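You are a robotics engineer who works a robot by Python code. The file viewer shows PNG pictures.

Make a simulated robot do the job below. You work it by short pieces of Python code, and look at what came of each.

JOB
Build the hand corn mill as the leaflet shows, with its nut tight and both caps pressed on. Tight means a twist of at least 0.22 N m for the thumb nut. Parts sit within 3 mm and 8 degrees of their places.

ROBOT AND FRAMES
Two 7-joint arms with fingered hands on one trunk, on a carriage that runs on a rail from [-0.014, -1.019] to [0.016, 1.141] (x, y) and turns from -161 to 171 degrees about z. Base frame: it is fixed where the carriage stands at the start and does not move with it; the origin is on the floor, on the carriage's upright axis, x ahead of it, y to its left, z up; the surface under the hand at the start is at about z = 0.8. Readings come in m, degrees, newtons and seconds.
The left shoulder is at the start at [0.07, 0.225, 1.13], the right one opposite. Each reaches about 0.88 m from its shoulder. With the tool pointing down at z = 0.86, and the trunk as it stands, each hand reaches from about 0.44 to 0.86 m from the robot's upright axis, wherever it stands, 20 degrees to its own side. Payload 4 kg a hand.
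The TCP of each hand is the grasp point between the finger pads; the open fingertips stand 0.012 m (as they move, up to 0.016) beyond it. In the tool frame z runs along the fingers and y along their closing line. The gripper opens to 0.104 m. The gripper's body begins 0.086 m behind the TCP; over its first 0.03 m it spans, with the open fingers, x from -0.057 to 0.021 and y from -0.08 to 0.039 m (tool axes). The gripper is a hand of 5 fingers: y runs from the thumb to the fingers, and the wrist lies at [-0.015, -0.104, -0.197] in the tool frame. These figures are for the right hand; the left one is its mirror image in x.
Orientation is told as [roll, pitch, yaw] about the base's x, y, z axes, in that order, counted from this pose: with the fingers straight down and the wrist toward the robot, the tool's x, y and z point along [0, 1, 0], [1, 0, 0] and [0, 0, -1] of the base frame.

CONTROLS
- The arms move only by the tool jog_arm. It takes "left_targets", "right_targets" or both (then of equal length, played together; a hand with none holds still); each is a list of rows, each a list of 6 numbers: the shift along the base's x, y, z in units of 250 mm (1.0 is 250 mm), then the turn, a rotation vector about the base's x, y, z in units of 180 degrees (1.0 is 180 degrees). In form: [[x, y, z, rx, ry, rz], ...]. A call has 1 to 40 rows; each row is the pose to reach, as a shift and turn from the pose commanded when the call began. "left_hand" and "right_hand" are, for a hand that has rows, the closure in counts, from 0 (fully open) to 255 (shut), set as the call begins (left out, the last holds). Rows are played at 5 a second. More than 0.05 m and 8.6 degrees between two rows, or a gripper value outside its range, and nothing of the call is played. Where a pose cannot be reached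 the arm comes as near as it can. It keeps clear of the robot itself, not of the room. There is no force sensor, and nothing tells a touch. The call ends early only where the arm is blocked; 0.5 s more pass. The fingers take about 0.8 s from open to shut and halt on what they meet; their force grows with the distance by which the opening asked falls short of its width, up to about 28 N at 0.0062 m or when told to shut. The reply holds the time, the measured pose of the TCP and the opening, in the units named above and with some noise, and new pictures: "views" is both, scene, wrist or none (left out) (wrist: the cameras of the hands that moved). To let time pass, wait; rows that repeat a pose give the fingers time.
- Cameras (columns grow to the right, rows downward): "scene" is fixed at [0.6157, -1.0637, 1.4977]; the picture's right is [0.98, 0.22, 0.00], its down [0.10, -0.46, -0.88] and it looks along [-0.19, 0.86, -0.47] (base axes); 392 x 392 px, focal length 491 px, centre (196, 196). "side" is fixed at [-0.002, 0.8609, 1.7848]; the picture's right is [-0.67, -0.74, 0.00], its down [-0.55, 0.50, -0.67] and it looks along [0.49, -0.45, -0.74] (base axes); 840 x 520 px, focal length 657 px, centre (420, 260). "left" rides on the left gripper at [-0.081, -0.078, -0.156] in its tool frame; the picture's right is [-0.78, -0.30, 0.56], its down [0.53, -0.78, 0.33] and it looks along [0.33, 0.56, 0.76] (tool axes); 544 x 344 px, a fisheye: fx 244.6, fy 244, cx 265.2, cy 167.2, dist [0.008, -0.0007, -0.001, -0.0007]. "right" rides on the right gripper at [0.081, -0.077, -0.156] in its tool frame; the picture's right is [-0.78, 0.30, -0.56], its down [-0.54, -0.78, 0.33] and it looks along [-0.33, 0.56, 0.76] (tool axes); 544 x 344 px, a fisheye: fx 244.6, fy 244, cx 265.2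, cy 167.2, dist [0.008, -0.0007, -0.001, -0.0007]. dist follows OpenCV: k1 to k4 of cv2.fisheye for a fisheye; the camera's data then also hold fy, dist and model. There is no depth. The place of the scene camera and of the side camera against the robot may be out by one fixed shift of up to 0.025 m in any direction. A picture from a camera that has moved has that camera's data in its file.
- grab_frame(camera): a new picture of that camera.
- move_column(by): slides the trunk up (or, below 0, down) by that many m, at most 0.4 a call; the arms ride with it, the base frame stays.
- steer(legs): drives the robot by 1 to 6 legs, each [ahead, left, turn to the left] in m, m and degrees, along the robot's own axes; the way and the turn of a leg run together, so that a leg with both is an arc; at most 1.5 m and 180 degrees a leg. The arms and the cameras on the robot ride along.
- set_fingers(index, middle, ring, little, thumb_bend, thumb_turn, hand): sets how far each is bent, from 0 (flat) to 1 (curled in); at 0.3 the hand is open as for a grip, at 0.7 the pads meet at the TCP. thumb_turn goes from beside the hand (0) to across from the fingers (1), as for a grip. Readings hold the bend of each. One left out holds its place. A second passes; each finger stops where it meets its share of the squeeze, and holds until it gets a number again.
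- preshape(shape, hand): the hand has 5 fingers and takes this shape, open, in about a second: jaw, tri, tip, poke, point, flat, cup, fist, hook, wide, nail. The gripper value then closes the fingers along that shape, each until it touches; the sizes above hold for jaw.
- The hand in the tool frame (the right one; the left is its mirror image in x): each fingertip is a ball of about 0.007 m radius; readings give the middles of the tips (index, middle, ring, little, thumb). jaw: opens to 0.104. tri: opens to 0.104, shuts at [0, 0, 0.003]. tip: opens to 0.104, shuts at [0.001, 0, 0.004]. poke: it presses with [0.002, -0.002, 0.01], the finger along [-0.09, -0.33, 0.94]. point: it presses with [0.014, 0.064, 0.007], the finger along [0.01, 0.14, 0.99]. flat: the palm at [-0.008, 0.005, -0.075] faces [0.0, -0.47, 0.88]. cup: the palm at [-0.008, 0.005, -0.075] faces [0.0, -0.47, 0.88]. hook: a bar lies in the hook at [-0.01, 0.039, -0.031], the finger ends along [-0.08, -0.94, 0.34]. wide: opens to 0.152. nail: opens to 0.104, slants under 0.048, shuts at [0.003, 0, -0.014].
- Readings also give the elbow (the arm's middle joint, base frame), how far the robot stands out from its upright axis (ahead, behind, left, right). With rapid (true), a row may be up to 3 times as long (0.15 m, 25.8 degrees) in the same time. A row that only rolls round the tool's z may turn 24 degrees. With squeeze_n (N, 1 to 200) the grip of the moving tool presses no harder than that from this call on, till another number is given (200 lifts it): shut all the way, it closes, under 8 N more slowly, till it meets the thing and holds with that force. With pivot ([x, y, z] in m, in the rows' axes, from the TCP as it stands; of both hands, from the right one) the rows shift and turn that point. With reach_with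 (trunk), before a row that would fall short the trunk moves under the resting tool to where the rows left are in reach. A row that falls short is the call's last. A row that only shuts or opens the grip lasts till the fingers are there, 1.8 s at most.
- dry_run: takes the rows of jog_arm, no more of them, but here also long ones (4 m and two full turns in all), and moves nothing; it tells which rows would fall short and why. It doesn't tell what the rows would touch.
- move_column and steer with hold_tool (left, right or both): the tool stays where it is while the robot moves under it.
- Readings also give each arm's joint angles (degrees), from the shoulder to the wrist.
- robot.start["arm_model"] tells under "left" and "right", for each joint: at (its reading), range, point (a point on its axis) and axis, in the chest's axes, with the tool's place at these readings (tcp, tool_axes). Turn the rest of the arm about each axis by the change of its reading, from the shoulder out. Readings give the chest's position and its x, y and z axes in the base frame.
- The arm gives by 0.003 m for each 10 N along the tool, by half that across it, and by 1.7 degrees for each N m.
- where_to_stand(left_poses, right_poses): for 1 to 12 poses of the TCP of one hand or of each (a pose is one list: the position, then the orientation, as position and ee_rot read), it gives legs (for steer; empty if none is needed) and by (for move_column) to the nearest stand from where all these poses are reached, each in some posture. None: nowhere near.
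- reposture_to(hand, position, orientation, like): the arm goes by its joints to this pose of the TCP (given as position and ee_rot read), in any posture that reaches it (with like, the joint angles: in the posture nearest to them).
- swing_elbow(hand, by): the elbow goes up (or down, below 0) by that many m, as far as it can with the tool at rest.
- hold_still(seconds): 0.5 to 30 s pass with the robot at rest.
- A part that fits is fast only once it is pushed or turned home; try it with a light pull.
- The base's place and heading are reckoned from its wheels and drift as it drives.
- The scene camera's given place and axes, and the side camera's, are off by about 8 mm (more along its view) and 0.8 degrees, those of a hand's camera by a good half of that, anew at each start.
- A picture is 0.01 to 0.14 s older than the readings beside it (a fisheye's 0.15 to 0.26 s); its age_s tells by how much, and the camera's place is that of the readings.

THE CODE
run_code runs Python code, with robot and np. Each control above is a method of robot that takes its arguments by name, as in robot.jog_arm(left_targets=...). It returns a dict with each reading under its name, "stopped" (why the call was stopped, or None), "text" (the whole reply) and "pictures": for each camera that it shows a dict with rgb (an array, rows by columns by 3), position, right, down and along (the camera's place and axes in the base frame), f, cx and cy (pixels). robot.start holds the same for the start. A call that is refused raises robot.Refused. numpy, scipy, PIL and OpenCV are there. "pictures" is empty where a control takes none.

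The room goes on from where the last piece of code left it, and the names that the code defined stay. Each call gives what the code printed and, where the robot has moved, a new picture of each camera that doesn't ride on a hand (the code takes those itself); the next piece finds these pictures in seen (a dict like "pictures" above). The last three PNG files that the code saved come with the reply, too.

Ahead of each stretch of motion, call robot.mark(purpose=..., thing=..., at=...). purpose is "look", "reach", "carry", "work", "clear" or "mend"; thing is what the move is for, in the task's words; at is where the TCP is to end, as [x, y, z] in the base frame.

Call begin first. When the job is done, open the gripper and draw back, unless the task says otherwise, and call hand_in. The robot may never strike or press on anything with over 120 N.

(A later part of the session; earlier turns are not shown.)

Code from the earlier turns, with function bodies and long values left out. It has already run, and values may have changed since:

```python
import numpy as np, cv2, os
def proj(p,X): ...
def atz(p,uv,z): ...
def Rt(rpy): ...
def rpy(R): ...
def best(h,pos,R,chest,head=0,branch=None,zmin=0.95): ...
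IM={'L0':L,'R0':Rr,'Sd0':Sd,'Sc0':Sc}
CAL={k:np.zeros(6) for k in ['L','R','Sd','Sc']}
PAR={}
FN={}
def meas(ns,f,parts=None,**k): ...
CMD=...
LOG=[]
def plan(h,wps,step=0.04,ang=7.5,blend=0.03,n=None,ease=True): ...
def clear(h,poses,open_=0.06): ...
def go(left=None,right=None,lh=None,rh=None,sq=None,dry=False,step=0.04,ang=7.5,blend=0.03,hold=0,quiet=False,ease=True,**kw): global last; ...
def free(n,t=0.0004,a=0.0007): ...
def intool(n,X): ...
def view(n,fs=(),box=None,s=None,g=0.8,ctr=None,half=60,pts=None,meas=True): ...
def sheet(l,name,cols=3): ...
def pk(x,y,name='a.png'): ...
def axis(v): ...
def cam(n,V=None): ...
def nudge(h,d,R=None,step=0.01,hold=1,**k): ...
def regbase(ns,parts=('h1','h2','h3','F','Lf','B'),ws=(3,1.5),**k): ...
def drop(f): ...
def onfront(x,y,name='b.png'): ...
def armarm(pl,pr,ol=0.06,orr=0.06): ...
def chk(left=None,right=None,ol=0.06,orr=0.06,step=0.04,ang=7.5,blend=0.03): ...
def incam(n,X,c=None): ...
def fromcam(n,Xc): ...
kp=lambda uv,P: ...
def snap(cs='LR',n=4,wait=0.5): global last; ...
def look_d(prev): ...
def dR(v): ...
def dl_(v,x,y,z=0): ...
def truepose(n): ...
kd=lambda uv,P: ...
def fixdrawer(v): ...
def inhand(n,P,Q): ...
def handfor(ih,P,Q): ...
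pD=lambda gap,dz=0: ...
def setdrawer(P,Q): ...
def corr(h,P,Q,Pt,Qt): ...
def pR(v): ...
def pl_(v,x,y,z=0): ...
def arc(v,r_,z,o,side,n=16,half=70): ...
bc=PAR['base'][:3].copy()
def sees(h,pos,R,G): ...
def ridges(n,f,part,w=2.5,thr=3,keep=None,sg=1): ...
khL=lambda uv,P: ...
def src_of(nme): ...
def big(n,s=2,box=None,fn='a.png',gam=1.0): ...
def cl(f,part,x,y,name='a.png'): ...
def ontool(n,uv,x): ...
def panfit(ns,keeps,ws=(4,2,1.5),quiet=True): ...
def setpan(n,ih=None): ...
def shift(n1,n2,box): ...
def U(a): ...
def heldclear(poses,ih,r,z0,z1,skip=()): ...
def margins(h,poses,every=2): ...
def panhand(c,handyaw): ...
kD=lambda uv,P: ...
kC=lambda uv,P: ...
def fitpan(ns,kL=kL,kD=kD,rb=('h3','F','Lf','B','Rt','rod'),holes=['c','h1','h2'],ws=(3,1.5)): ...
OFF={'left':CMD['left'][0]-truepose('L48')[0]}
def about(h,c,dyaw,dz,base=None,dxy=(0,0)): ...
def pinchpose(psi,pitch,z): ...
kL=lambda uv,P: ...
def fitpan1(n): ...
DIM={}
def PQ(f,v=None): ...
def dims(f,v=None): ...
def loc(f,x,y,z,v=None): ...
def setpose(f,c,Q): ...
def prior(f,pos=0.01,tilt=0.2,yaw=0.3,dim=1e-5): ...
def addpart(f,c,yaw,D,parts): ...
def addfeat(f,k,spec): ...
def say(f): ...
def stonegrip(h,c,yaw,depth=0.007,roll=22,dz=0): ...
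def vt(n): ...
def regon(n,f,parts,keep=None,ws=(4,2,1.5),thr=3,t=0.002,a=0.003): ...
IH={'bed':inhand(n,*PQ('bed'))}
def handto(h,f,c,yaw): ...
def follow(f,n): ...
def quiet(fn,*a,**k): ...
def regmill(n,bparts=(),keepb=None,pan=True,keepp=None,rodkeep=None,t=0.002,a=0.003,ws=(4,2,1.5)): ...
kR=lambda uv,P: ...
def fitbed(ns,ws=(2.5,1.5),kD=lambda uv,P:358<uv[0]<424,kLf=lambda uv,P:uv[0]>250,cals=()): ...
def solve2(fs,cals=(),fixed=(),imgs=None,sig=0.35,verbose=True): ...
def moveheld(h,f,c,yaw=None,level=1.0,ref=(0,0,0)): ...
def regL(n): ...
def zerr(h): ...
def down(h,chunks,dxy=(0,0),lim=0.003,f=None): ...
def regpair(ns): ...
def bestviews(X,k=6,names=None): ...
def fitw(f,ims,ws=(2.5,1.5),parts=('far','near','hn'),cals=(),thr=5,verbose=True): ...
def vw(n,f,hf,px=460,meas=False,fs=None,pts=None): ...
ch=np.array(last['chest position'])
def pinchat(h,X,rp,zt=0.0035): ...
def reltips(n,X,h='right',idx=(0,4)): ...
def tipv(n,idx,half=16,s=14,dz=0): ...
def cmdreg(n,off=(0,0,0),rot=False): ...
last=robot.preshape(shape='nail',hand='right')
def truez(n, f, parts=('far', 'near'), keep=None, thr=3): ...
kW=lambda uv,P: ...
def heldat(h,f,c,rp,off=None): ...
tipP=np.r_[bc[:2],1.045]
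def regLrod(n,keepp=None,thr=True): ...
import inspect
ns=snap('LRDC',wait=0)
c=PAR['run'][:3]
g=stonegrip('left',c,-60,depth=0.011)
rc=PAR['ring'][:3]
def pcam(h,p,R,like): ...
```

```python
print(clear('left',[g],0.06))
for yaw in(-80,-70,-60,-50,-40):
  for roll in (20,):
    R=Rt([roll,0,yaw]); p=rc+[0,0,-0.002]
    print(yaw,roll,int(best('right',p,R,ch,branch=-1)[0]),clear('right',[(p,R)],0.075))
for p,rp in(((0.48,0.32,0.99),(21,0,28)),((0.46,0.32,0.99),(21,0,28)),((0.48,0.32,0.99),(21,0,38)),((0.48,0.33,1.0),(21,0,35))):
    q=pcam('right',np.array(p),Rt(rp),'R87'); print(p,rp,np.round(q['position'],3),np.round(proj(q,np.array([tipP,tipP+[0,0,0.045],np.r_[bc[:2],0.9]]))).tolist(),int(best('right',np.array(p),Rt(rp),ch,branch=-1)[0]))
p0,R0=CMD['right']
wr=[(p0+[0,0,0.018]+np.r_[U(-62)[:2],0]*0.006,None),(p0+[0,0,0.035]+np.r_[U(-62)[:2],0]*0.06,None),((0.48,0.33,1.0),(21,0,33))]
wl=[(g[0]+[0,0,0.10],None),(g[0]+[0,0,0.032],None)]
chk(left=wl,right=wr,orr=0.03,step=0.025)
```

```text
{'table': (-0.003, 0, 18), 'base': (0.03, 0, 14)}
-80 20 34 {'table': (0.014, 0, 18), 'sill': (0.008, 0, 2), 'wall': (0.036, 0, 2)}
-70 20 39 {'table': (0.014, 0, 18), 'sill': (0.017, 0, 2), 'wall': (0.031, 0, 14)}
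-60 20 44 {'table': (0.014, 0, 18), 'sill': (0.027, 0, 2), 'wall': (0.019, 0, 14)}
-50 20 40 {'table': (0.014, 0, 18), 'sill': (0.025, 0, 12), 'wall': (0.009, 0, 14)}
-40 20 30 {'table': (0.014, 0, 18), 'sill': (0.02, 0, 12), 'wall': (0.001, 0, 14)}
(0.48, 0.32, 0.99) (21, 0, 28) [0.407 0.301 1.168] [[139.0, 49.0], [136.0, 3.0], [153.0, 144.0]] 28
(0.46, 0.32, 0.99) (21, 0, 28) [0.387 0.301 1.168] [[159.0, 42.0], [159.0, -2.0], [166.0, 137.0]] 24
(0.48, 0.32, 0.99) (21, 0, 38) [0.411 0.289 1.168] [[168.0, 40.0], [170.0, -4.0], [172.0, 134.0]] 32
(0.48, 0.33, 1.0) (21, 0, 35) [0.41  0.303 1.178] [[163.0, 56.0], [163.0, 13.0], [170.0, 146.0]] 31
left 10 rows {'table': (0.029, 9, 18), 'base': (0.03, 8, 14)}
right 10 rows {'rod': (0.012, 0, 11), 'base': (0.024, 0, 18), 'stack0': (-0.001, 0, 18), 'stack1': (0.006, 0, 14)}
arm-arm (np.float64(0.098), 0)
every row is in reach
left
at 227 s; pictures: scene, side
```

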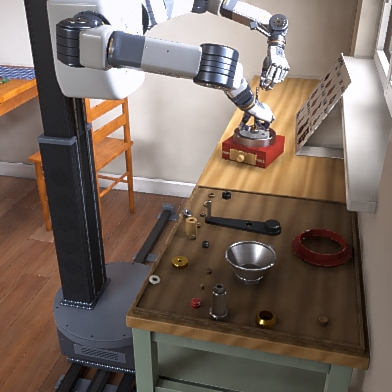

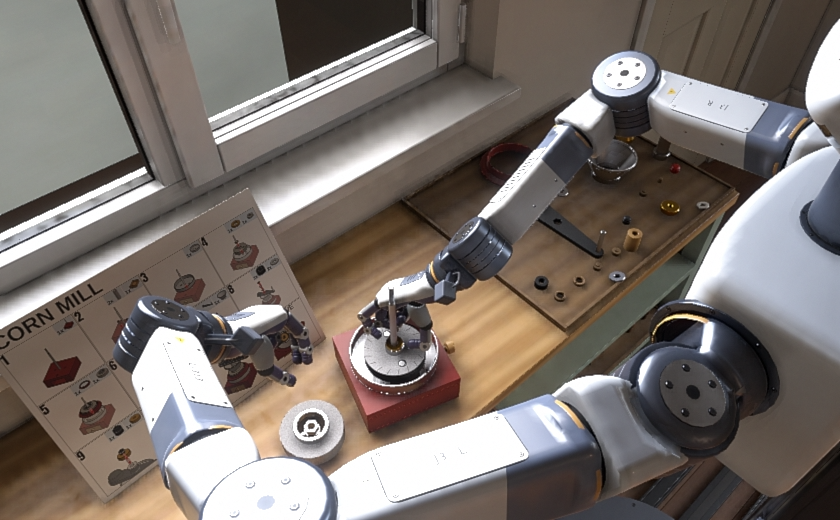

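```python
robot.mark(purpose='clear',thing='brass washer',at=[0.48,0.33,1.0])
go(right=wr,step=0.03)
g=stonegrip('left',PAR['run'][:3],-60,depth=0.010)
robot.mark(purpose='reach',thing='runner stone',at=list(map(float,g[0])))
go(left=[(g[0]+[0,0,0.10],None),(g[0]+[0,0,0.030],None)],lh=0,step=0.03)
ns=snap('LRD')
n=ns[0]; cmdreg(n,OFF['left']); regon(n,'run',['top'],keep=None)
T=reltips(n,PAR['run'][:3],'left',(0,1,2,3,4)); print('radial',np.round(np.hypot(*(T-PAR['run'][:3])[:,:2].T)*1000,1))
sheet([view(n,['run'],s=2,pts=T),vw(ns[2],'run',70,700,pts=T),view(ns[1],['pan'],s=2,meas=False)],'a.png',2)
```

```text
t 230.4 right pos [0.4803, 0.3327, 0.9988] err mm [ 0.3  2.7 -1.2] rot [40.0, -9.8, 59.8] open 0.0424 q [112.1, 14.3, -146.8, 92.3, -137.5, -37.0, -83.4]
t 232.1 left pos [0.4793, 0.6564, 0.8482] err mm [ 1.  -1.6 -0.2] rot [-22.1, -0.5, -60.3] open 0.1036 q [87.3, 62.3, -126.2, 72.4, -25.7, 57.9, 102.3]
L88 tcp from cam [0.48   0.6594 0.8485] [-39.53 -19.11 -81.52] minus cmd mm [1.7 1.4 0.1]
R88 tcp from cam [0.4814 0.3337 0.9982] [21.23  0.07 33.36] minus cmd mm [ 1.4  3.7 -1.8]
reg L88 [-1.2 -3.  -0.7 -0.1  0.2 -0.6] cmd-true [-0.5  1.6  0.7] [-39.54 -19.11 -81.55]
tips rel mm [[ 19.  -55.1  19.8]
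 [ 33.6 -47.4  12.1]
 [ 31.9  29.1  61.4]
 [ 43.4  36.9  62. ]
 [-31.6  51.4  16.9]] cmd-true [-0.5  1.6  0.7]
radial [58.3 58.1 43.2 57.  60.3]
at 233 s; pictures: scene, side, a.png
```

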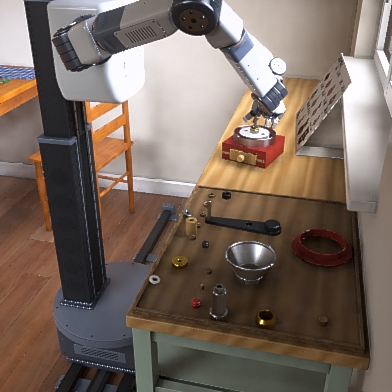

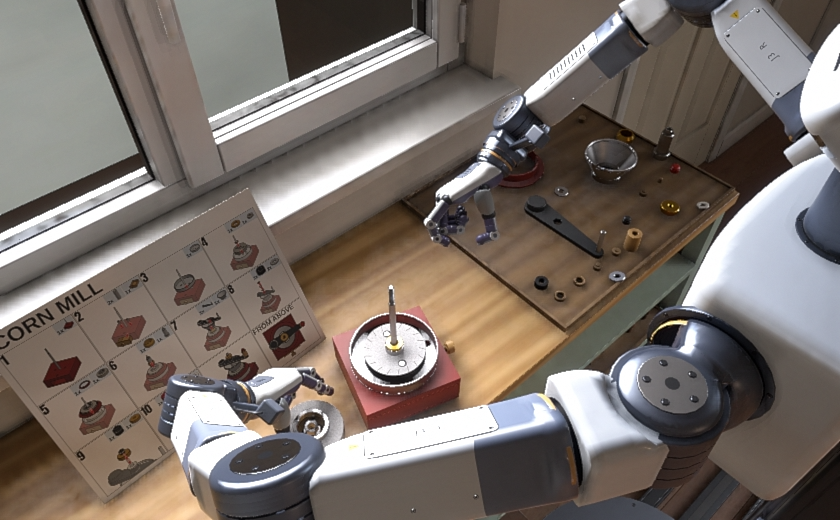

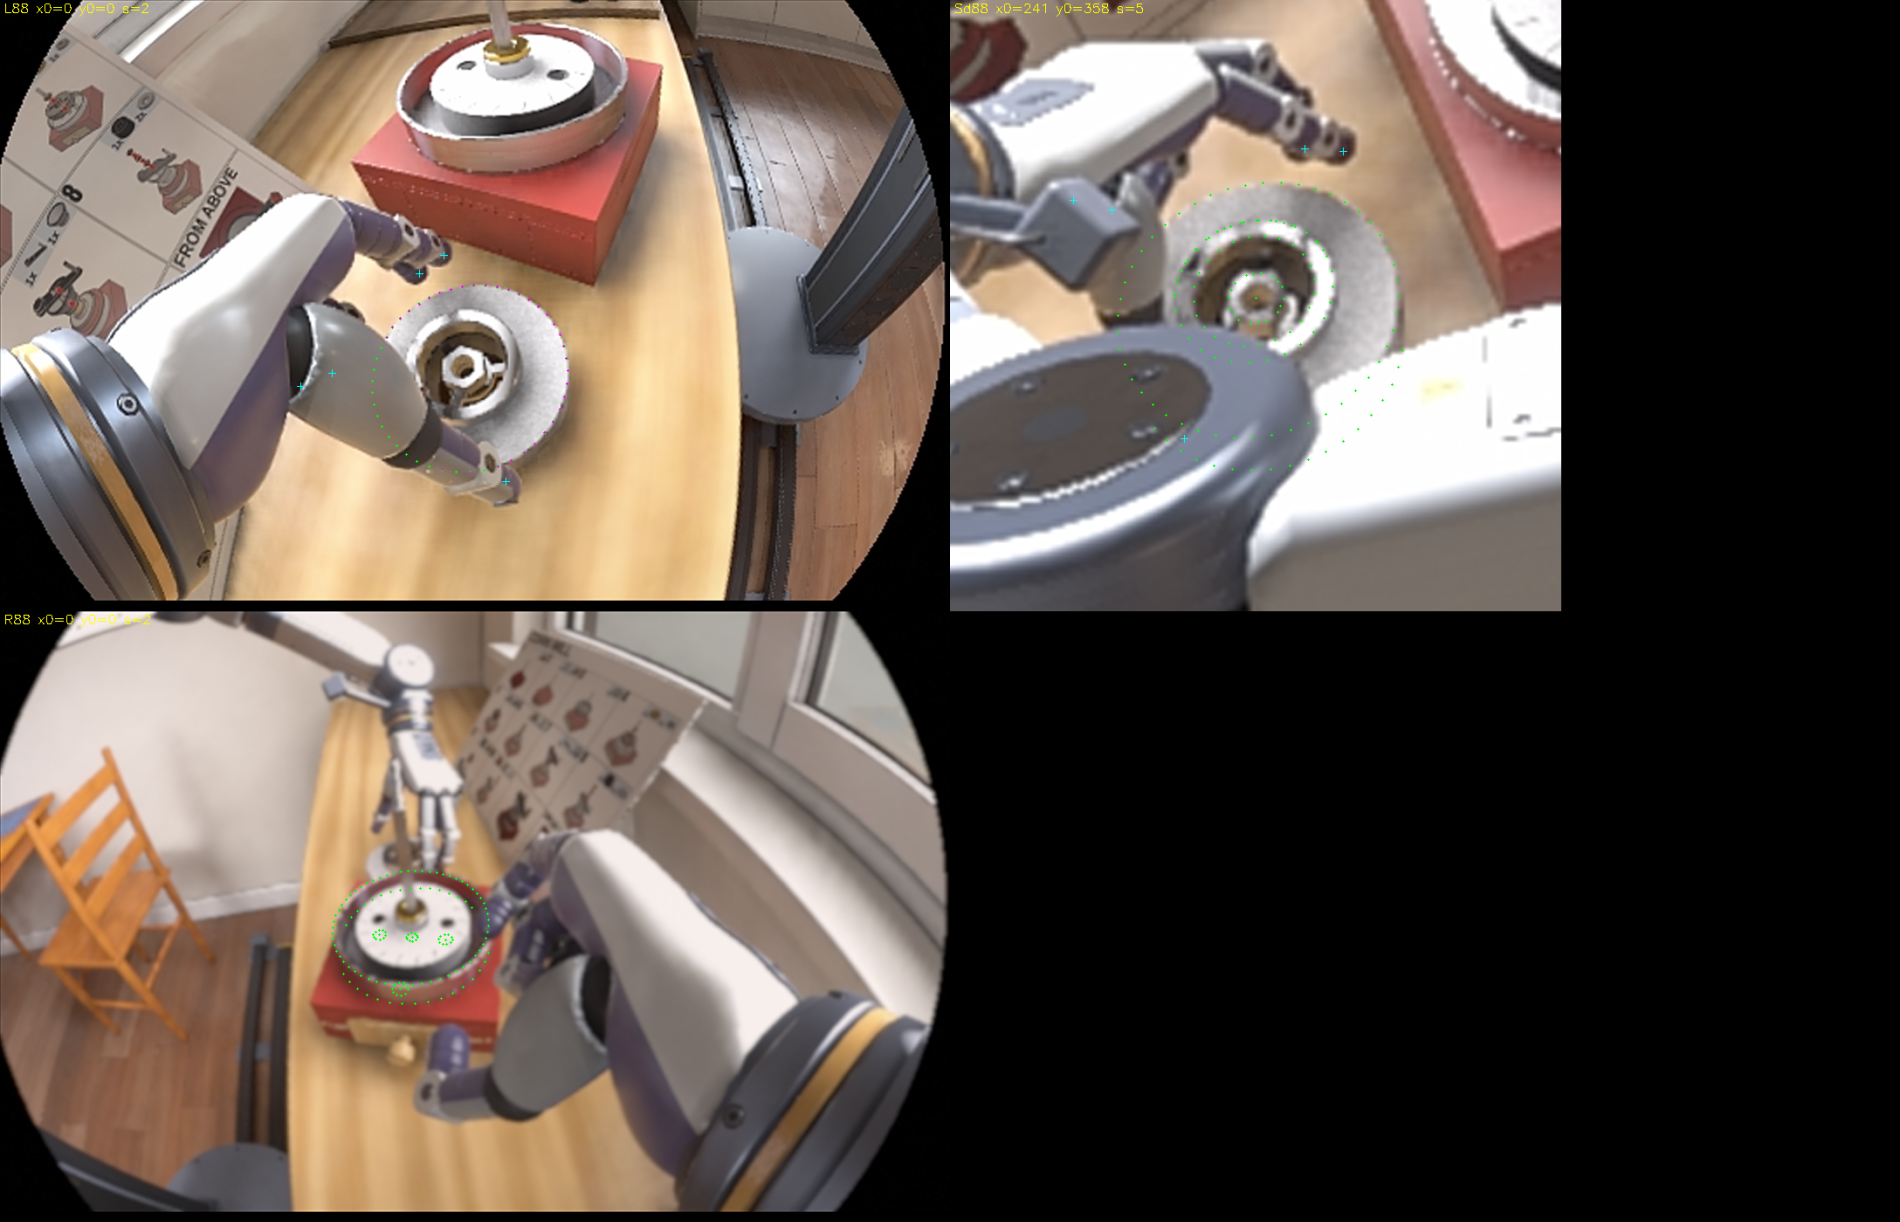

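```python
print({k:v for k,v in last.items() if k not in('text','pictures')})
print(np.round(truepose('L88')[1],3),np.round(CMD['left'][1],3),rpy(truepose('L88')[1]),rpy(CMD['left'][1]),rpy(CMD['right'][1]))
print(LOG[-2][0]['text'][:900])
```

```text
{'stopped': None, 'time': 232.6, 'left_position': [0.4791, 0.6564, 0.8483], 'left_ee_rot': [-22.1, -0.4, -60.3], 'left_opening': 0.1036, 'left_shape': 'tri', 'left_bend': [0.3, 0.3, 0.95, 0.96, 0.3, 0.97], 'left_fingertips': [[-0.009, 0.0587, 0.0032], [0.0092, 0.0592, 0.0041], [0.0241, -0.0078, -0.0557], [0.0367, -0.0089, -0.0615], [-0.0001, -0.0589, 0.0019]], 'left_joint angles': [87.3, 62.3, -126.2, 72.5, -25.8, 57.8, 102.4], 'left_elbow': [0.2439, 0.8018, 1.2133], 'right_position': [0.4802, 0.3327, 0.9988], 'right_ee_rot': [40.0, -9.8, 59.8], 'right_opening': 0.0424, 'right_shape': 'nail', 'right_bend': [0.62, 0.93, 0.95, 0.96, 0.41, 1.0], 'right_fingertips': [[0.0002, 0.0296, -0.0141], [-0.0092, -0.004, -0.0472], [-0.0248, -0.0064, -0.0559], [-0.0368, -0.0082, -0.0616], [0.0011, -0.0293, -0.0151]], 'right_joint angles': [113.3, 14.4, -146.9, 92.8, -137.5, -37.2, -82.8], 'right_elbow': [0.3884, -0.016, 1.3505], 'trunk travel left (down, up)': [-0.728, 0.212], 'robot x, y, heading': [0.0062, 0.282, 0.1], 'stands out': [0.588, 0.228, 1.08, 1.524], 'chest position': [0.0041, 0.2825, 1.2323], 'chest axes': [[1.0, 0.003, 0.0], [-0.003, 1.0, 0.0], [0.0, 0.0, 1.0]]}
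[[ 0.806  0.495 -0.326]
 [ 0.456 -0.869 -0.193]
 [-0.378  0.007 -0.926]] [[ 0.803  0.5   -0.324]
 [ 0.464 -0.866 -0.187]
 [-0.375  0.    -0.927]] [-39.5396 -19.1087 -81.5487] [-39.4667 -18.6737 -81.2494] [21. -0. 33.]
time: 230.4
left_position: [0.4767, 0.6568, 0.9991]
left_ee_rot: [-22.1, -0.4, -60.3]
left_opening: 0.0216
left_shape: tri
left_bend: [0.63, 0.62, 0.95, 0.96, 0.61, 1.0]
left_fingertips: [[-0.0086, 0.0166, 0.0039], [0.009, 0.0169, 0.0039], [0.0241, -0.0078, -0.0557], [0.0367, -0.0089, -0.0615], [-0.0002, -0.0184, 0.0015]]
left_joint angles: [106.3, 71.3, -122.9, 83.8, -37.7, 69.0, 121.7]
left_elbow: [0.1934, 0.8232, 1.2662]
right_position: [0.4803, 0.3327, 0.9988]
right_ee_rot: [40.0, -9.8, 59.8]
right_opening: 0.0424
right_shape: nail
right_bend: [0.62, 0.93, 0.95, 0.96, 0.41, 1.0]
right_fingertips: [[0.0002, 0.0296, -0.0141], [-0.0092, -0.004, -0.0472], [-0.0248, -0.0064, -0.0559], [-0.0368, -0.0082, -0.0616], [0.0011, -0.0293, -0.0151]]
right_joint angles: [112.1, 14.3, -146.8, 92.3, -137.5, -37.0, -83.4]
right_elbow: [0.3904, -0.0126, 1.3499]
right joints allow a turn about the tool'
at 233 s; pictures: none, as the robot has not moved
```

```python
R0=np.array([[0,1.,0],[1,0,0],[0,0,-1]]).T
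print(rpy(CMD['left'][1]),rpy(CMD['right'][1]))
import types,dis
used=set()
def names(co):
    for i in dis.get_instructions(co):
        if i.opname=='LOAD_GLOBAL': used.add(i.argval)
    for c_ in co.co_consts:
        if isinstance(c_,types.CodeType): names(c_)
for k_,v_ in list(globals().items()):
    if isinstance(v_,types.FunctionType) and v_.__globals__ is globals(): names(v_.__code__)
for f_ in FN:
    for F_ in FN[f_].values(): names(F_.__code__)
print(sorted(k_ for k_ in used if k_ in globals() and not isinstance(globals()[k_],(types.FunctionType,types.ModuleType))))
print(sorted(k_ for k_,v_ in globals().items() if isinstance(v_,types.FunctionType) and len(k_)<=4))
print(stonegrip('left',PAR['run'][:3],-60,depth=0.010)[0],CMD['left'][0])
print([best('right',*CMD['right'],ch,branch=-1)[0]])
```

```text
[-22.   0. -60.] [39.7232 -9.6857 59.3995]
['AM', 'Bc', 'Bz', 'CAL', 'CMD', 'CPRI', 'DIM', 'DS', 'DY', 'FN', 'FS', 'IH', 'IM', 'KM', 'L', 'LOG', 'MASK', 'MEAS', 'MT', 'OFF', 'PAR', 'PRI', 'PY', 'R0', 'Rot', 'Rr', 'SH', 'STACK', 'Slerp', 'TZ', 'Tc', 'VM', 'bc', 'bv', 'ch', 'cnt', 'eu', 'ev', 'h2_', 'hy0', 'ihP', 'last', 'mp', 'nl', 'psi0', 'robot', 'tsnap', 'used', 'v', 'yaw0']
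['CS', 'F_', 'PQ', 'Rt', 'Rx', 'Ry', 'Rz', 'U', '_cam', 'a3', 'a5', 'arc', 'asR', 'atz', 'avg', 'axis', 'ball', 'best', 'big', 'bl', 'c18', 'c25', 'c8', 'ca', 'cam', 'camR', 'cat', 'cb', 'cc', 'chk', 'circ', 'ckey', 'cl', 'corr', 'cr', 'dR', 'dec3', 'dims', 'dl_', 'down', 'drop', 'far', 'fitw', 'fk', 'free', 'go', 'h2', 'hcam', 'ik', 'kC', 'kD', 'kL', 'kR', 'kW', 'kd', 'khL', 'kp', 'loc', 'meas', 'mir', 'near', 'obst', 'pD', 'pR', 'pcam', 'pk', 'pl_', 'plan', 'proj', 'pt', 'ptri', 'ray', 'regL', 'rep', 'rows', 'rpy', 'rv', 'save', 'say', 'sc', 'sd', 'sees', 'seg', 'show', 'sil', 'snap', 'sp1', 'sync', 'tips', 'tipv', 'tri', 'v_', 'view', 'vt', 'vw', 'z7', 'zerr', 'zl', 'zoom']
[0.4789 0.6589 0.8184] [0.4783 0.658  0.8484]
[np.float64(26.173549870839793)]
at 233 s; pictures: none, as the robot has not moved
```

```python
d_=np.r_[U(-60)[:2],0]*0.0006+np.r_[U(30)[:2],0]*0.0005
down('left',[(0.0305,0.008)],dxy=d_[:2])
ns=snap('L'); n=ns[0]
cmdreg(n,(-0.0005,0.0016,0.0007)); regon(n,'run',['top'],keep=None)
T=reltips(n,PAR['run'][:3],'left',(0,1,4)); print('radial',np.round(np.hypot(*(T-PAR['run'][:3])[:,:2].T)*1000,1))
sheet([view(n,['run','base'],s=2,pts=T)],'a.png',2)
```

```text
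t 234.1 left pos [0.4781, 0.6562, 0.8176] err mm [-0.9 -1.5 -0.3] rot [-22.1, -0.4, -60.3] open 0.104 q [80.5, 60.3, -121.8, 68.3, -25.3, 57.5, 99.9]
L89 tcp from cam [0.4797 0.6569 0.817 ] [-22.2   -0.35 -60.38] minus cmd mm [ 0.7 -0.8 -0.9]
reg L89 [ 0.1 -0.6  1.4  0.  -0.5 -0.1] cmd-true [-0.9  1.4 -0.5] [-22.17  -0.36 -60.38]
tips rel mm [[ 20.8 -55.8 -10.1]
 [ 34.6 -47.5 -17.2]
 [-30.5  51.4 -12.4]] cmd-true [-0.9  1.4 -0.5]
radial [59.6 58.8 43.9 57.8 59.8]
at 235 s; pictures: scene, side, a.png
```

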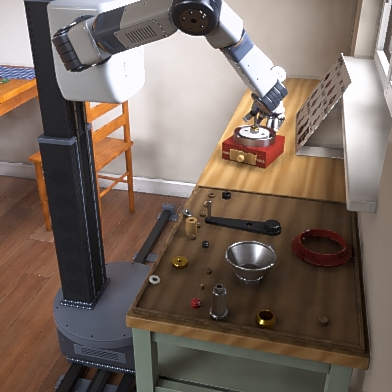

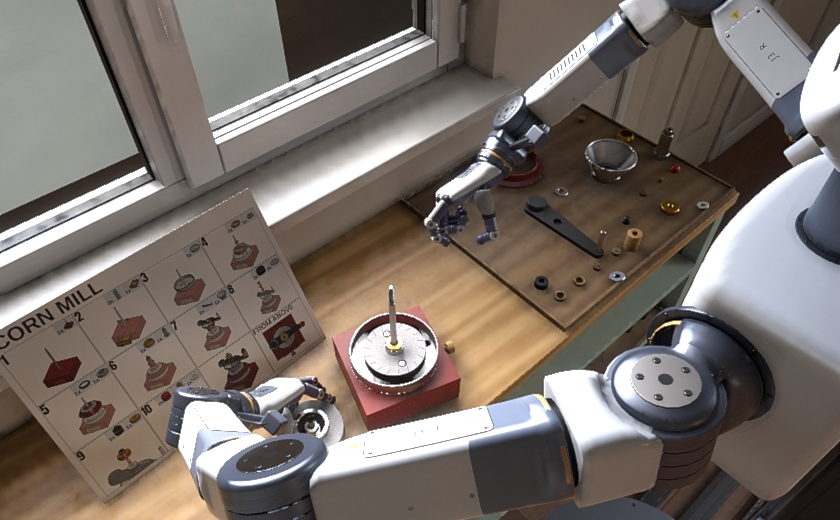

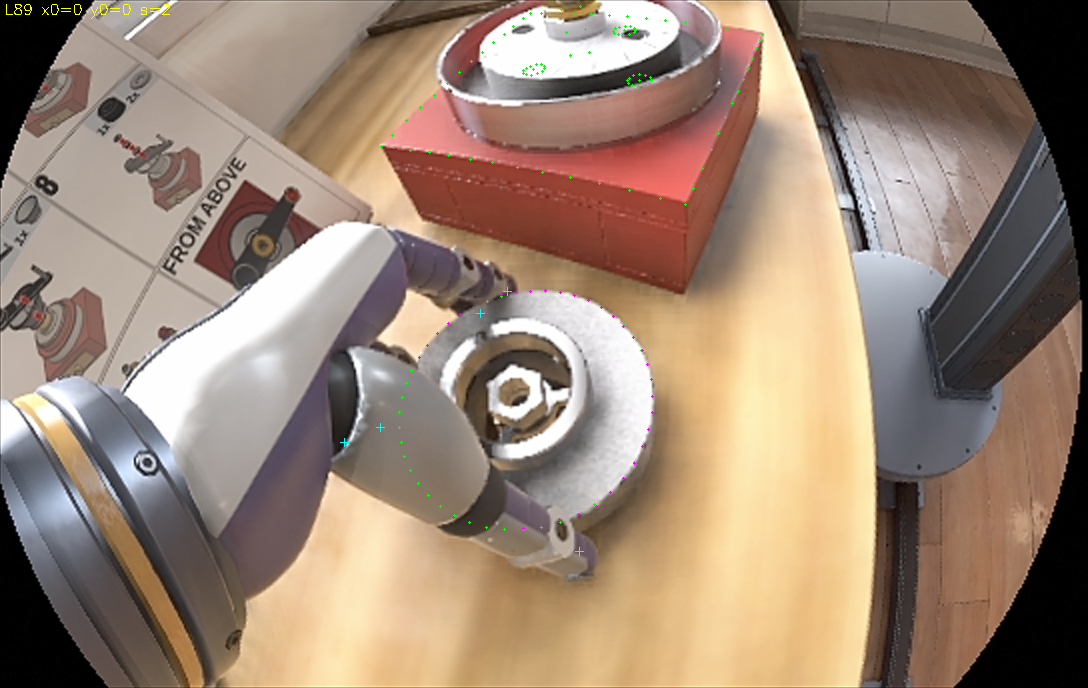

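```python
ihrun0=inhand('L89',*PQ('run'))
go(left=[(CMD['left'][0],None)],lh=255,sq=200,hold=1)
robot.mark(purpose='carry',thing='runner stone',at=[float(bc[0]),float(bc[1]),0.905])
nudge('left',[0,0,0.022],step=0.008,hold=2)
ns=snap('LD'); n=ns[0]
print(last['left_bend'],last['left_fingertips'])
IH['run']=ihrun0; cmdreg(n,(-0.0009,0.0014,0.0)); follow('run',n)
sheet([view('L89',[],box=(190,130,350,290),s=5),view(n,['run'],box=(190,130,350,290),s=5,meas=False)],'a.png',2)
```

```text
t 235.5 left pos [0.4786, 0.6584, 0.8175] err mm [-0.4  0.7 -0.4] rot [-22.1, -0.5, -60.3] open 0.0948 q [80.5, 60.4, -121.9, 68.4, -25.3, 57.5, 99.9]
t 236.6 left pos [0.48, 0.6565, 0.8397] err mm [ 1.  -1.2 -0.2] rot [-22.3, -0.5, -60.3] open 0.0948 q [84.0, 62.2, -122.3, 71.3, -27.5, 58.3, 102.9]
L90 tcp from cam [0.48   0.6572 0.8395] [-22.36  -0.34 -60.31] minus cmd mm [ 0.9 -0.5 -0.5]
[0.32, 0.33, 1.0, 1.0, 0.37, 0.98] [[-0.0089, 0.0568, 0.0032], [0.0089, 0.0543, 0.0041], [0.0253, -0.0042, -0.0662], [0.0359, -0.0056, -0.0699], [-0.0001, -0.0538, 0.0028]]
at 237 s; pictures: scene, side, a.png
```

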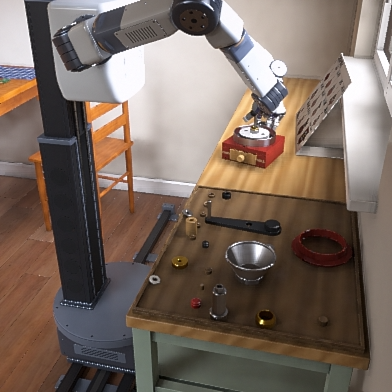

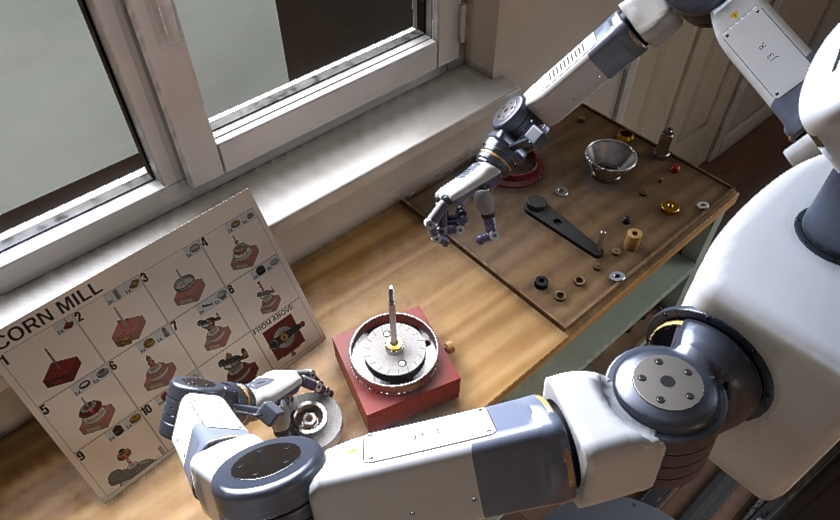

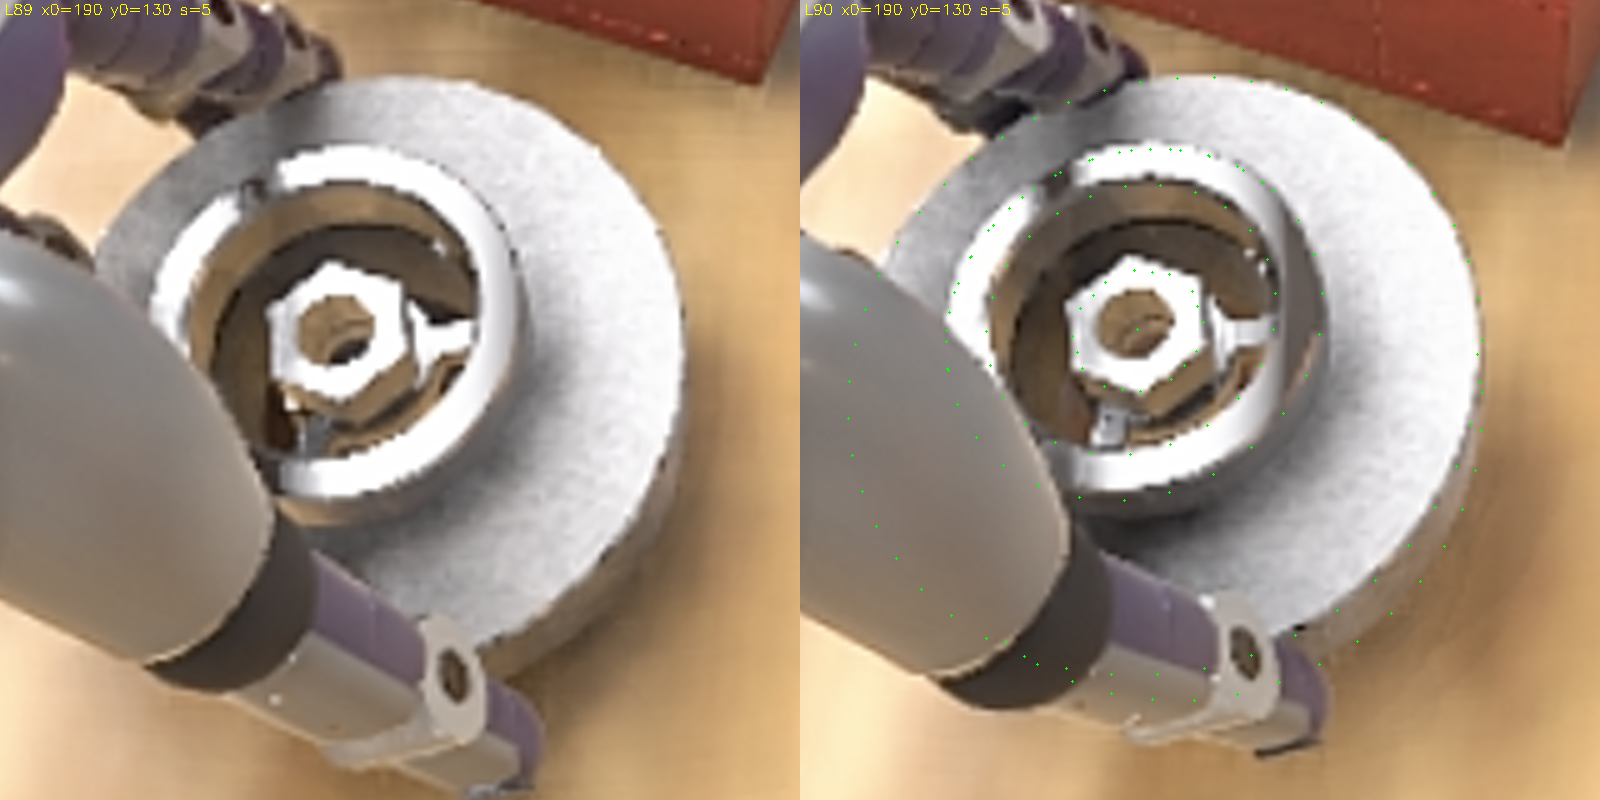

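```python
PAR['run'][:6]=[0.4806,0.6557,0.8287,0,0,0]
for k_,s_ in {'hole':('circ','0,0,hx,0.0052',12),'hex':('hex','0,0,hx,a',3)}.items(): addfeat('run',k_,s_)
# hex corners seen in L89
SHx=sheet([view('L89',[],box=(190,130,350,290),s=5)],'t.png',1)
for zt_ in (0.835,0.838):
    C_=np.array([atz(cam('L89'),pk(x,y,'t.png')[1],zt_) for x,y in((332,262),(403,283),(407,367),(338,402),(278,378),(268,305),(337,330))]); d_=C_[:6]-C_[6]
    print(zt_,C_[6],np.round(np.hypot(*d_[:,:2].T)*1000,1),np.round(np.degrees(np.arctan2(d_[:,1],d_[:,0]))%60,1))
```

```text
0.835 [0.4805 0.656  0.835 ] [11.5 11.9 12.5 11.4 11.1 12. ] [46.9 45.8 38.4 43.7 50.2 46.2]
0.838 [0.4794 0.6572 0.838 ] [11.3 11.7 12.2 11.2 10.9 11.8] [46.9 45.8 38.4 43.7 50.2 46.2]
at 237 s; pictures: t.png
```

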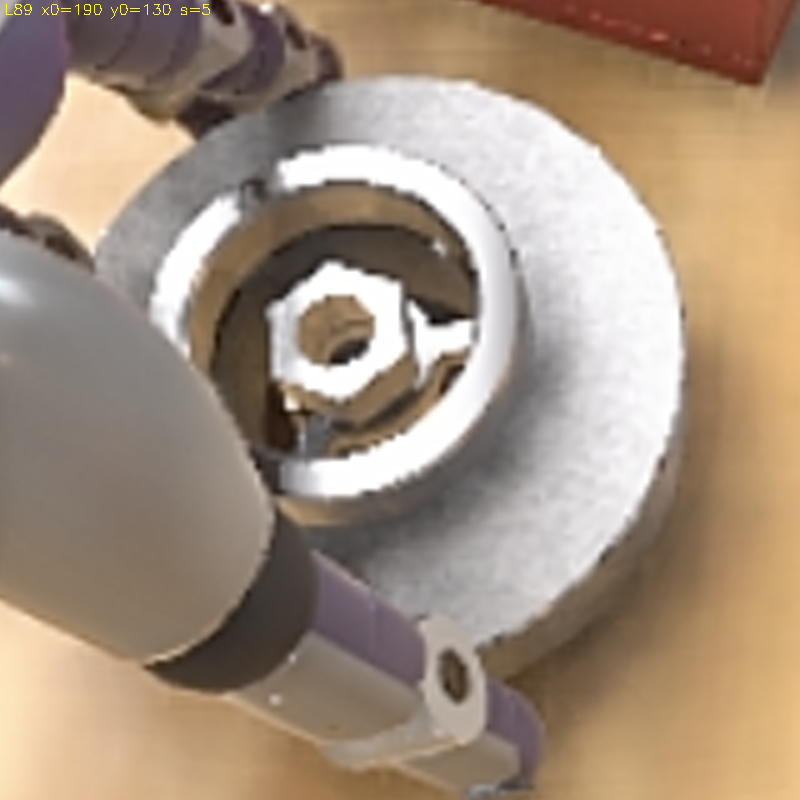

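```python
PAR['run'][5]=np.radians(45); PAR['run'][11]=0.010; PAR['run'][12]=0.0063
Xc=np.array([0.520,0.010,0.822]); Xs=np.array([0.505,-0.335,0.87])
b1=bestviews(Xc,6); b2=bestviews(Xs,6); print(b1,b2)
nm=lambda b:[x if isinstance(x,str) else [y for y in x if isinstance(y,str)][0] for x in b]
sheet([view(n,[],ctr=Xc,half=38,s=6,g=0.55) for n in nm(b1)],'a.png',3)
sheet([view(n,[],ctr=Xs,half=38,s=6,g=0.55) for n in nm(b2)],'b.png',3)
```

```text
[(np.float64(0.92), 'L22'), (np.float64(0.93), 'L23'), (np.float64(1.04), 'R78'), (np.float64(1.04), 'R79'), (np.float64(1.05), 'R77'), (np.float64(1.1), 'R81')] [(np.float64(1.98), 'Sc0'), (np.float64(1.98), 'Sc1'), (np.float64(1.98), 'Sc10'), (np.float64(1.98), 'Sc25'), (np.float64(1.98), 'Sc4'), (np.float64(1.98), 'Sc43')]
at 237 s; pictures: a.png, b.png
```

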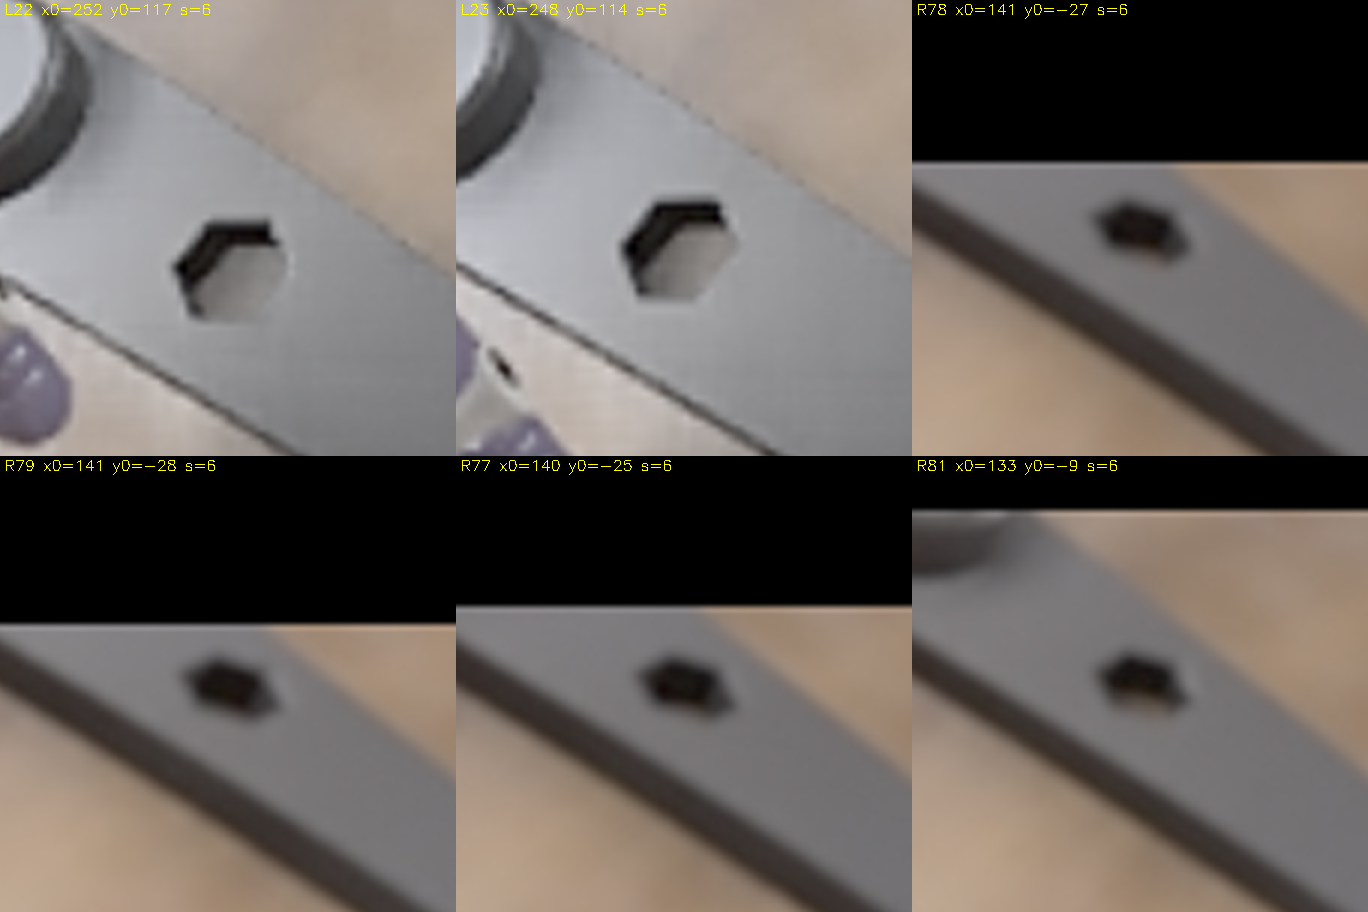

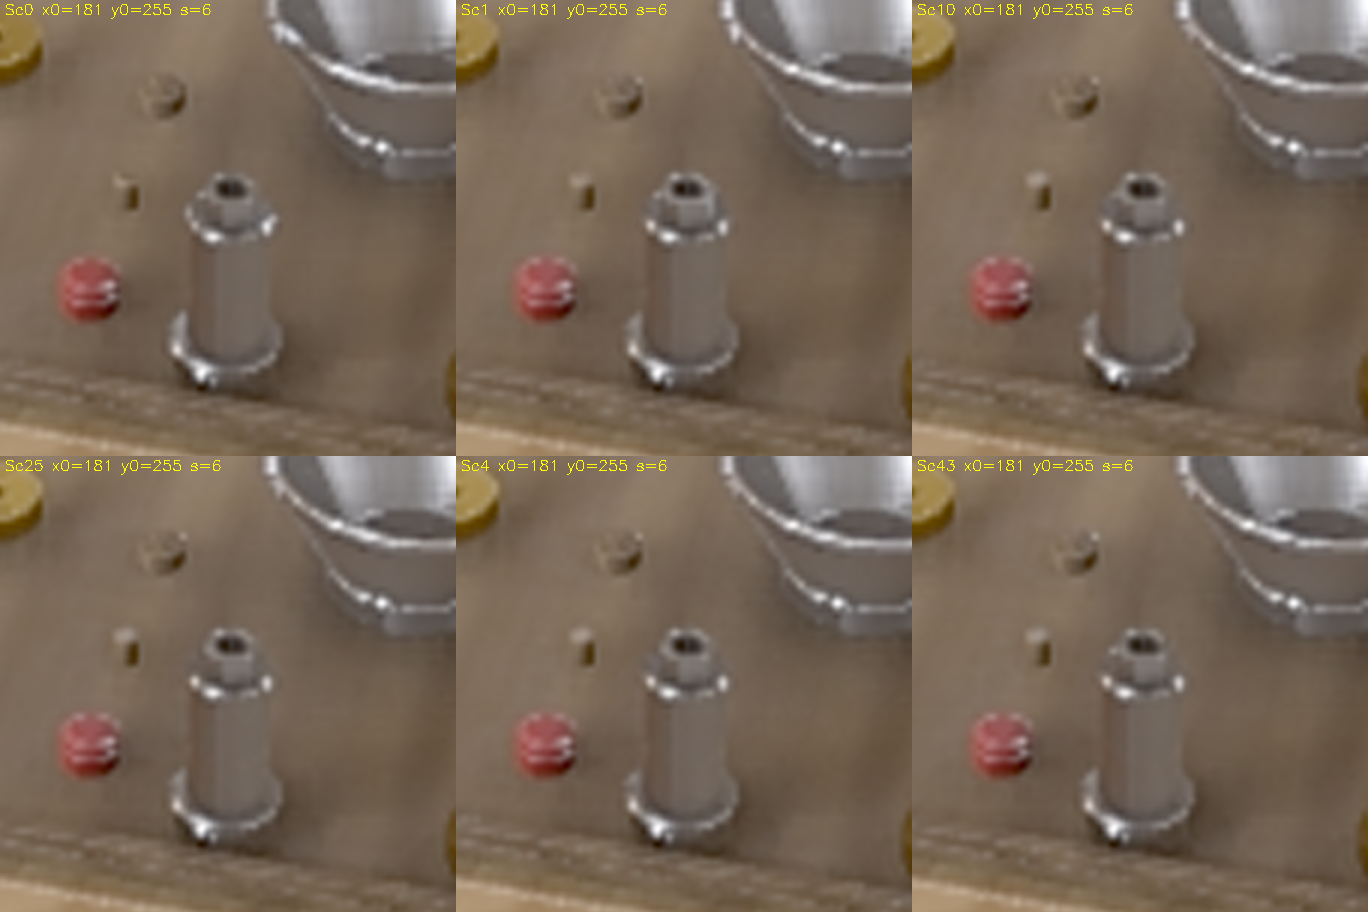

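```python
prior('run',0.004,0.05,0.2,1e-5)
PAR['run'][:3]=truepose('L90')[0]+truepose('L90')[1]@ihrun0[0]
# first the dimensions, from the pictures on the bench
held=PAR['run'][:6].copy(); PAR['run'][:6]=[0.4806,0.6557,0.8287,0,0,np.radians(45)]; drop('run')
prior('run',1e-4,1e-4,0.2,[0.0003,0.001,0.002,0.002,0.002,0.001,0.002])
kT=lambda uv,P: not(uv[0]<262 and uv[1]>170+ (uv[0]-215)*1.0)
for w in(2,1.5):
    meas(['L89'],'run',['top','htop','hin','hex'],w=w,keep=kT,thr=5); meas(['Sd87'],'run',['top','htop','hin','hex'],w=w,thr=5); meas(['L87'],'run',['top'],w=w,keep=lambda uv,P: not(uv[0]<282 and uv[1]<250))
    quiet(solve2,['run'])
say('run'); ihrun0=inhand('L89',*PQ('run')); IH['run']=ihrun0
a1=view('L89',['run'],box=(190,130,350,290),s=5)
follow('run','L90'); prior('run',0.004,0.05,0.2,1e-5)
for w in(2.5,1.5):
    meas(['L90'],'run',['top','htop','hin','hex'],w=w,keep=kT,thr=5); quiet(solve2,['run'])
solve2(['run']); say('run'); IH['run']=inhand('L90',*PQ('run')); print(IH['run'][0],ihrun0[0])
sheet([a1,view('L90',['run'],box=(190,130,350,290),s=5)],'a.png',2)
for yw in(-93,-87,-60,-33): print(yw,[int(best('left',np.r_[bc[:2],z_],Rt([-22,0,yw]),ch,branch=1)[0]) for z_ in(1.085,1.0,0.905)],clear('left',[(np.r_[bc[:2],z_],Rt([-22,0,yw])) for z_ in(1.085,1.0,0.905)]))
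```

```text
run c [0.4806 0.6558 0.8287] from rod mm [  6.4 167.4] axis deg [-0. -0.] yaw 48.3 {'r': np.float64(49.9), 'h': np.float64(26.0), 'rh': np.float64(27.7), 'hh': np.float64(12.1), 'ri': np.float64(22.0), 'a': np.float64(10.0), 'hx': np.float64(6.2)}
run [481.4 654.6 849.7  10.4  -6.1 822.4] +- [ 0.1  0.2  0.3  4.4  4.3 34.4]
{('L90', 'run'): (78, 0.21)}
run c [0.4814 0.6546 0.8497] from rod mm [  7.2 166.3] axis deg [-0.3 -0.6] yaw 47.1 {'r': np.float64(49.9), 'h': np.float64(26.0), 'rh': np.float64(27.7), 'hh': np.float64(12.1), 'ri': np.float64(22.0), 'a': np.float64(10.0), 'hx': np.float64(6.2)}
[-0.0033  0.0022 -0.0092] [-0.0036  0.0009 -0.0096]
-93 [27, 34, 38] {'rod': (0.01, 2, 11), 'base': (0.024, 2, 18), 'stack0': (-0.001, 2, 18), 'stack1': (0.037, 2, 23)}
-87 [29, 35, 42] {'rod': (0.01, 2, 11), 'base': (0.024, 2, 18), 'stack0': (-0.001, 2, 18), 'stack1': (0.037, 2, 23)}
-60 [40, 41, 47] {'rod': (0.01, 2, 11), 'base': (0.024, 2, 18), 'stack0': (-0.001, 2, 18), 'stack1': (0.037, 2, 23)}
-33 [26, 27, 33] {'rod': (0.01, 2, 11), 'base': (0.024, 2, 18), 'stack0': (-0.001, 2, 18), 'stack1': (0.037, 2, 23)}
at 237 s; pictures: a.png
```

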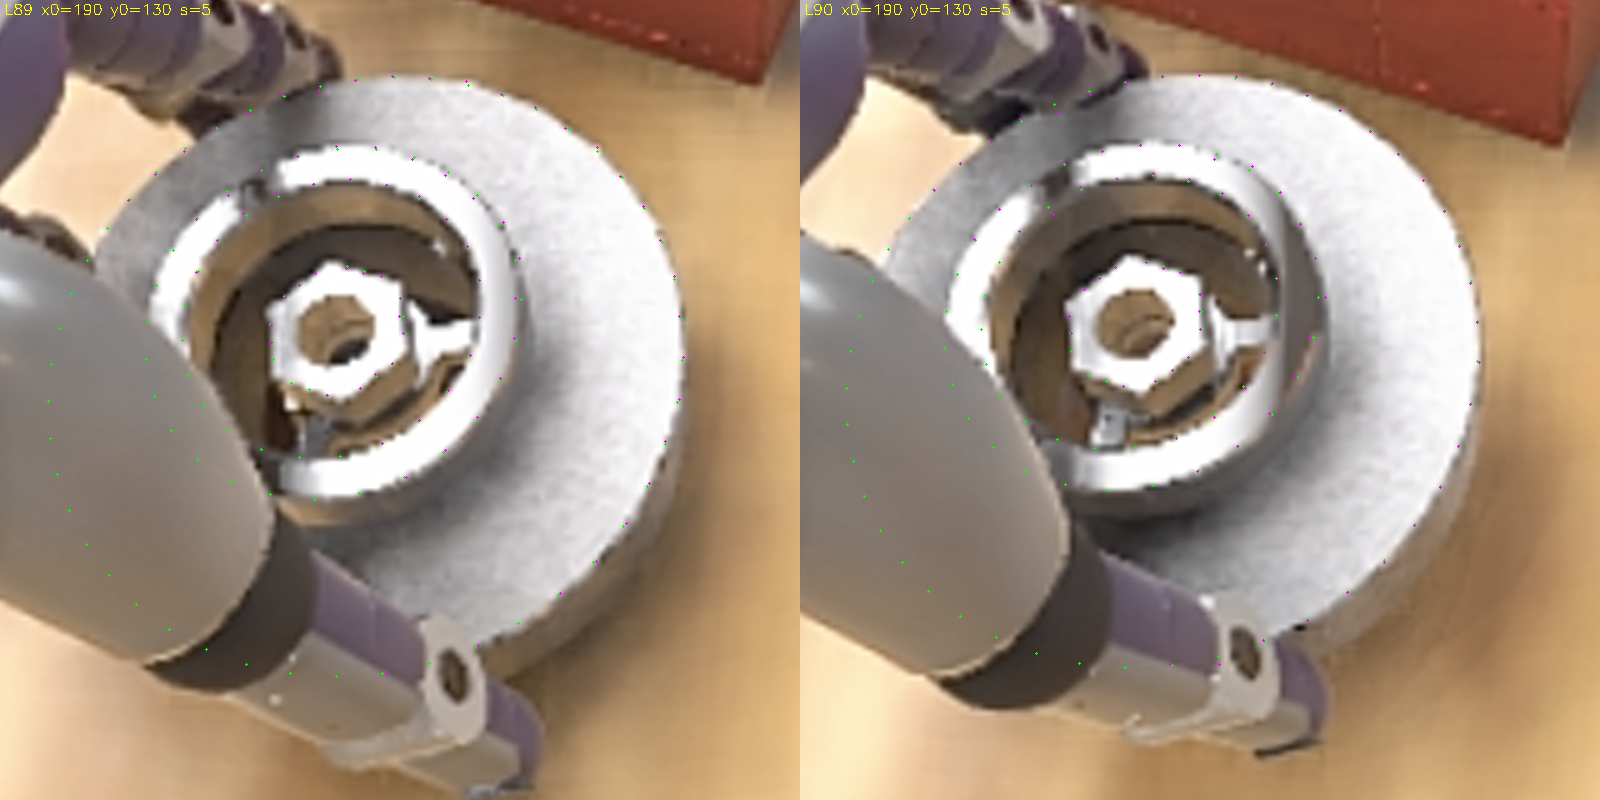

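```python
OFF['left']=np.array([-0.0015,0.002,0.0005])
wF,(cT,QT)=moveheld('left','run',np.r_[bc[:2],1.045+0.017+0.026],yaw=12.0)
w1=(np.array([0.480,0.655,0.99]),Rt([-22,0,-76])); w2=(np.array([0.478,0.60,wF[0][2]+0.006]),Rt([-22,0,-90]))
wl=[w1,w2,wF]; print(wF[0],rpy(wF[1]))
pl=plan('left',wl,0.035,6,0.05); print(heldclear(pl,IH['run'],0.05,-0.026,0.012),margins('left',pl))
chk(left=wl,step=0.035,ang=6,blend=0.05,orr=0.03)
```

```text
[0.4725 0.4916 1.0782] [-22.5984  -0.3423 -95.1167]
{'table': (0.036, 0), 'rod': (0.018, 9), 'base': (0.032, 0), 'stack0': (0.046, 0)} [41, 34, 29, 25, 23, 27, 27]
left 12 rows {'table': (0.037, 0, 18), 'rod': (0.025, 8, 16), 'base': (0.028, 0, 14), 'stack0': (0.035, 1, 14)}
arm-arm (np.float64(0.068), 11)
every row is in reach
left
at 237 s; pictures: scene, side
```

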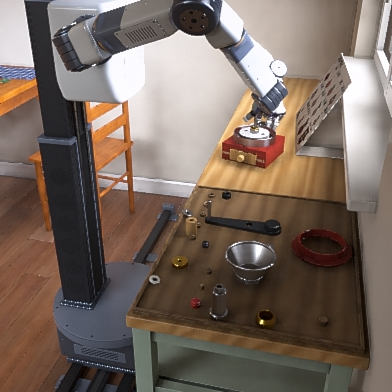

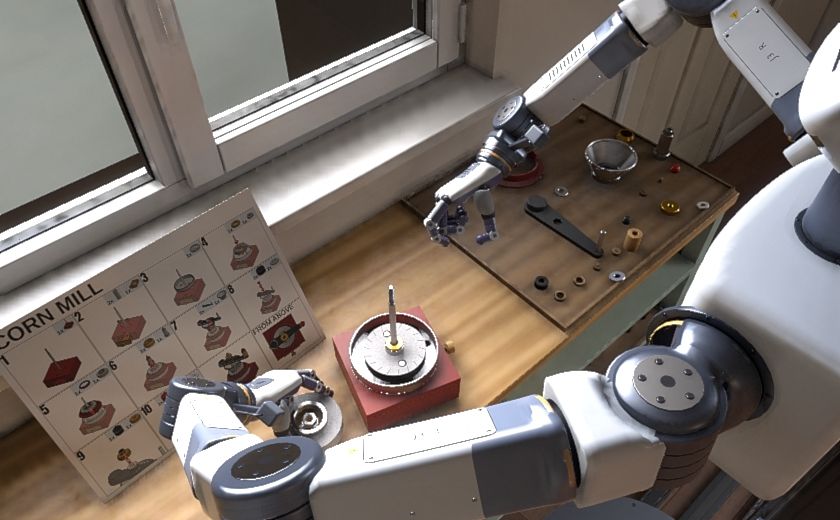

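```python
go(left=wl,step=0.032,ang=6,blend=0.05)
ns=snap('LRDC'); nL,nR,nD,nC=ns
cmdreg(nL,OFF['left']); follow('run',nL); cmdreg(nR,OFF['right'])
sheet([view(nL,['run','base','pan'],s=2,meas=False),view(nR,['run','base','pan','thr'],s=2,meas=False),view(nD,['run','thr'],ctr=PAR['run'][:3]-[0,0,0.03],half=65,s=5,meas=False),view(nC,['run','thr'],ctr=PAR['run'][:3]-[0,0,0.03],half=40,s=8,meas=False)],'a.png',2)
```

```text
t 240.2 left pos [0.4725, 0.4893, 1.0756] err mm [ 0.  -2.3 -2.6] rot [-22.5, -0.7, -94.8] open 0.0941 q [109.1, 48.4, -115.3, 87.2, -33.1, 80.8, 119.7]
L91 tcp from cam [0.4729 0.4893 1.0756] [-22.64  -0.59 -95.03] minus cmd mm [ 0.4 -2.4 -2.6]
R91 tcp from cam [0.4818 0.3337 0.998 ] [39.98 -9.69 59.72] minus cmd mm [ 1.8  3.7 -2. ]
at 241 s; pictures: scene, side, a.png
```

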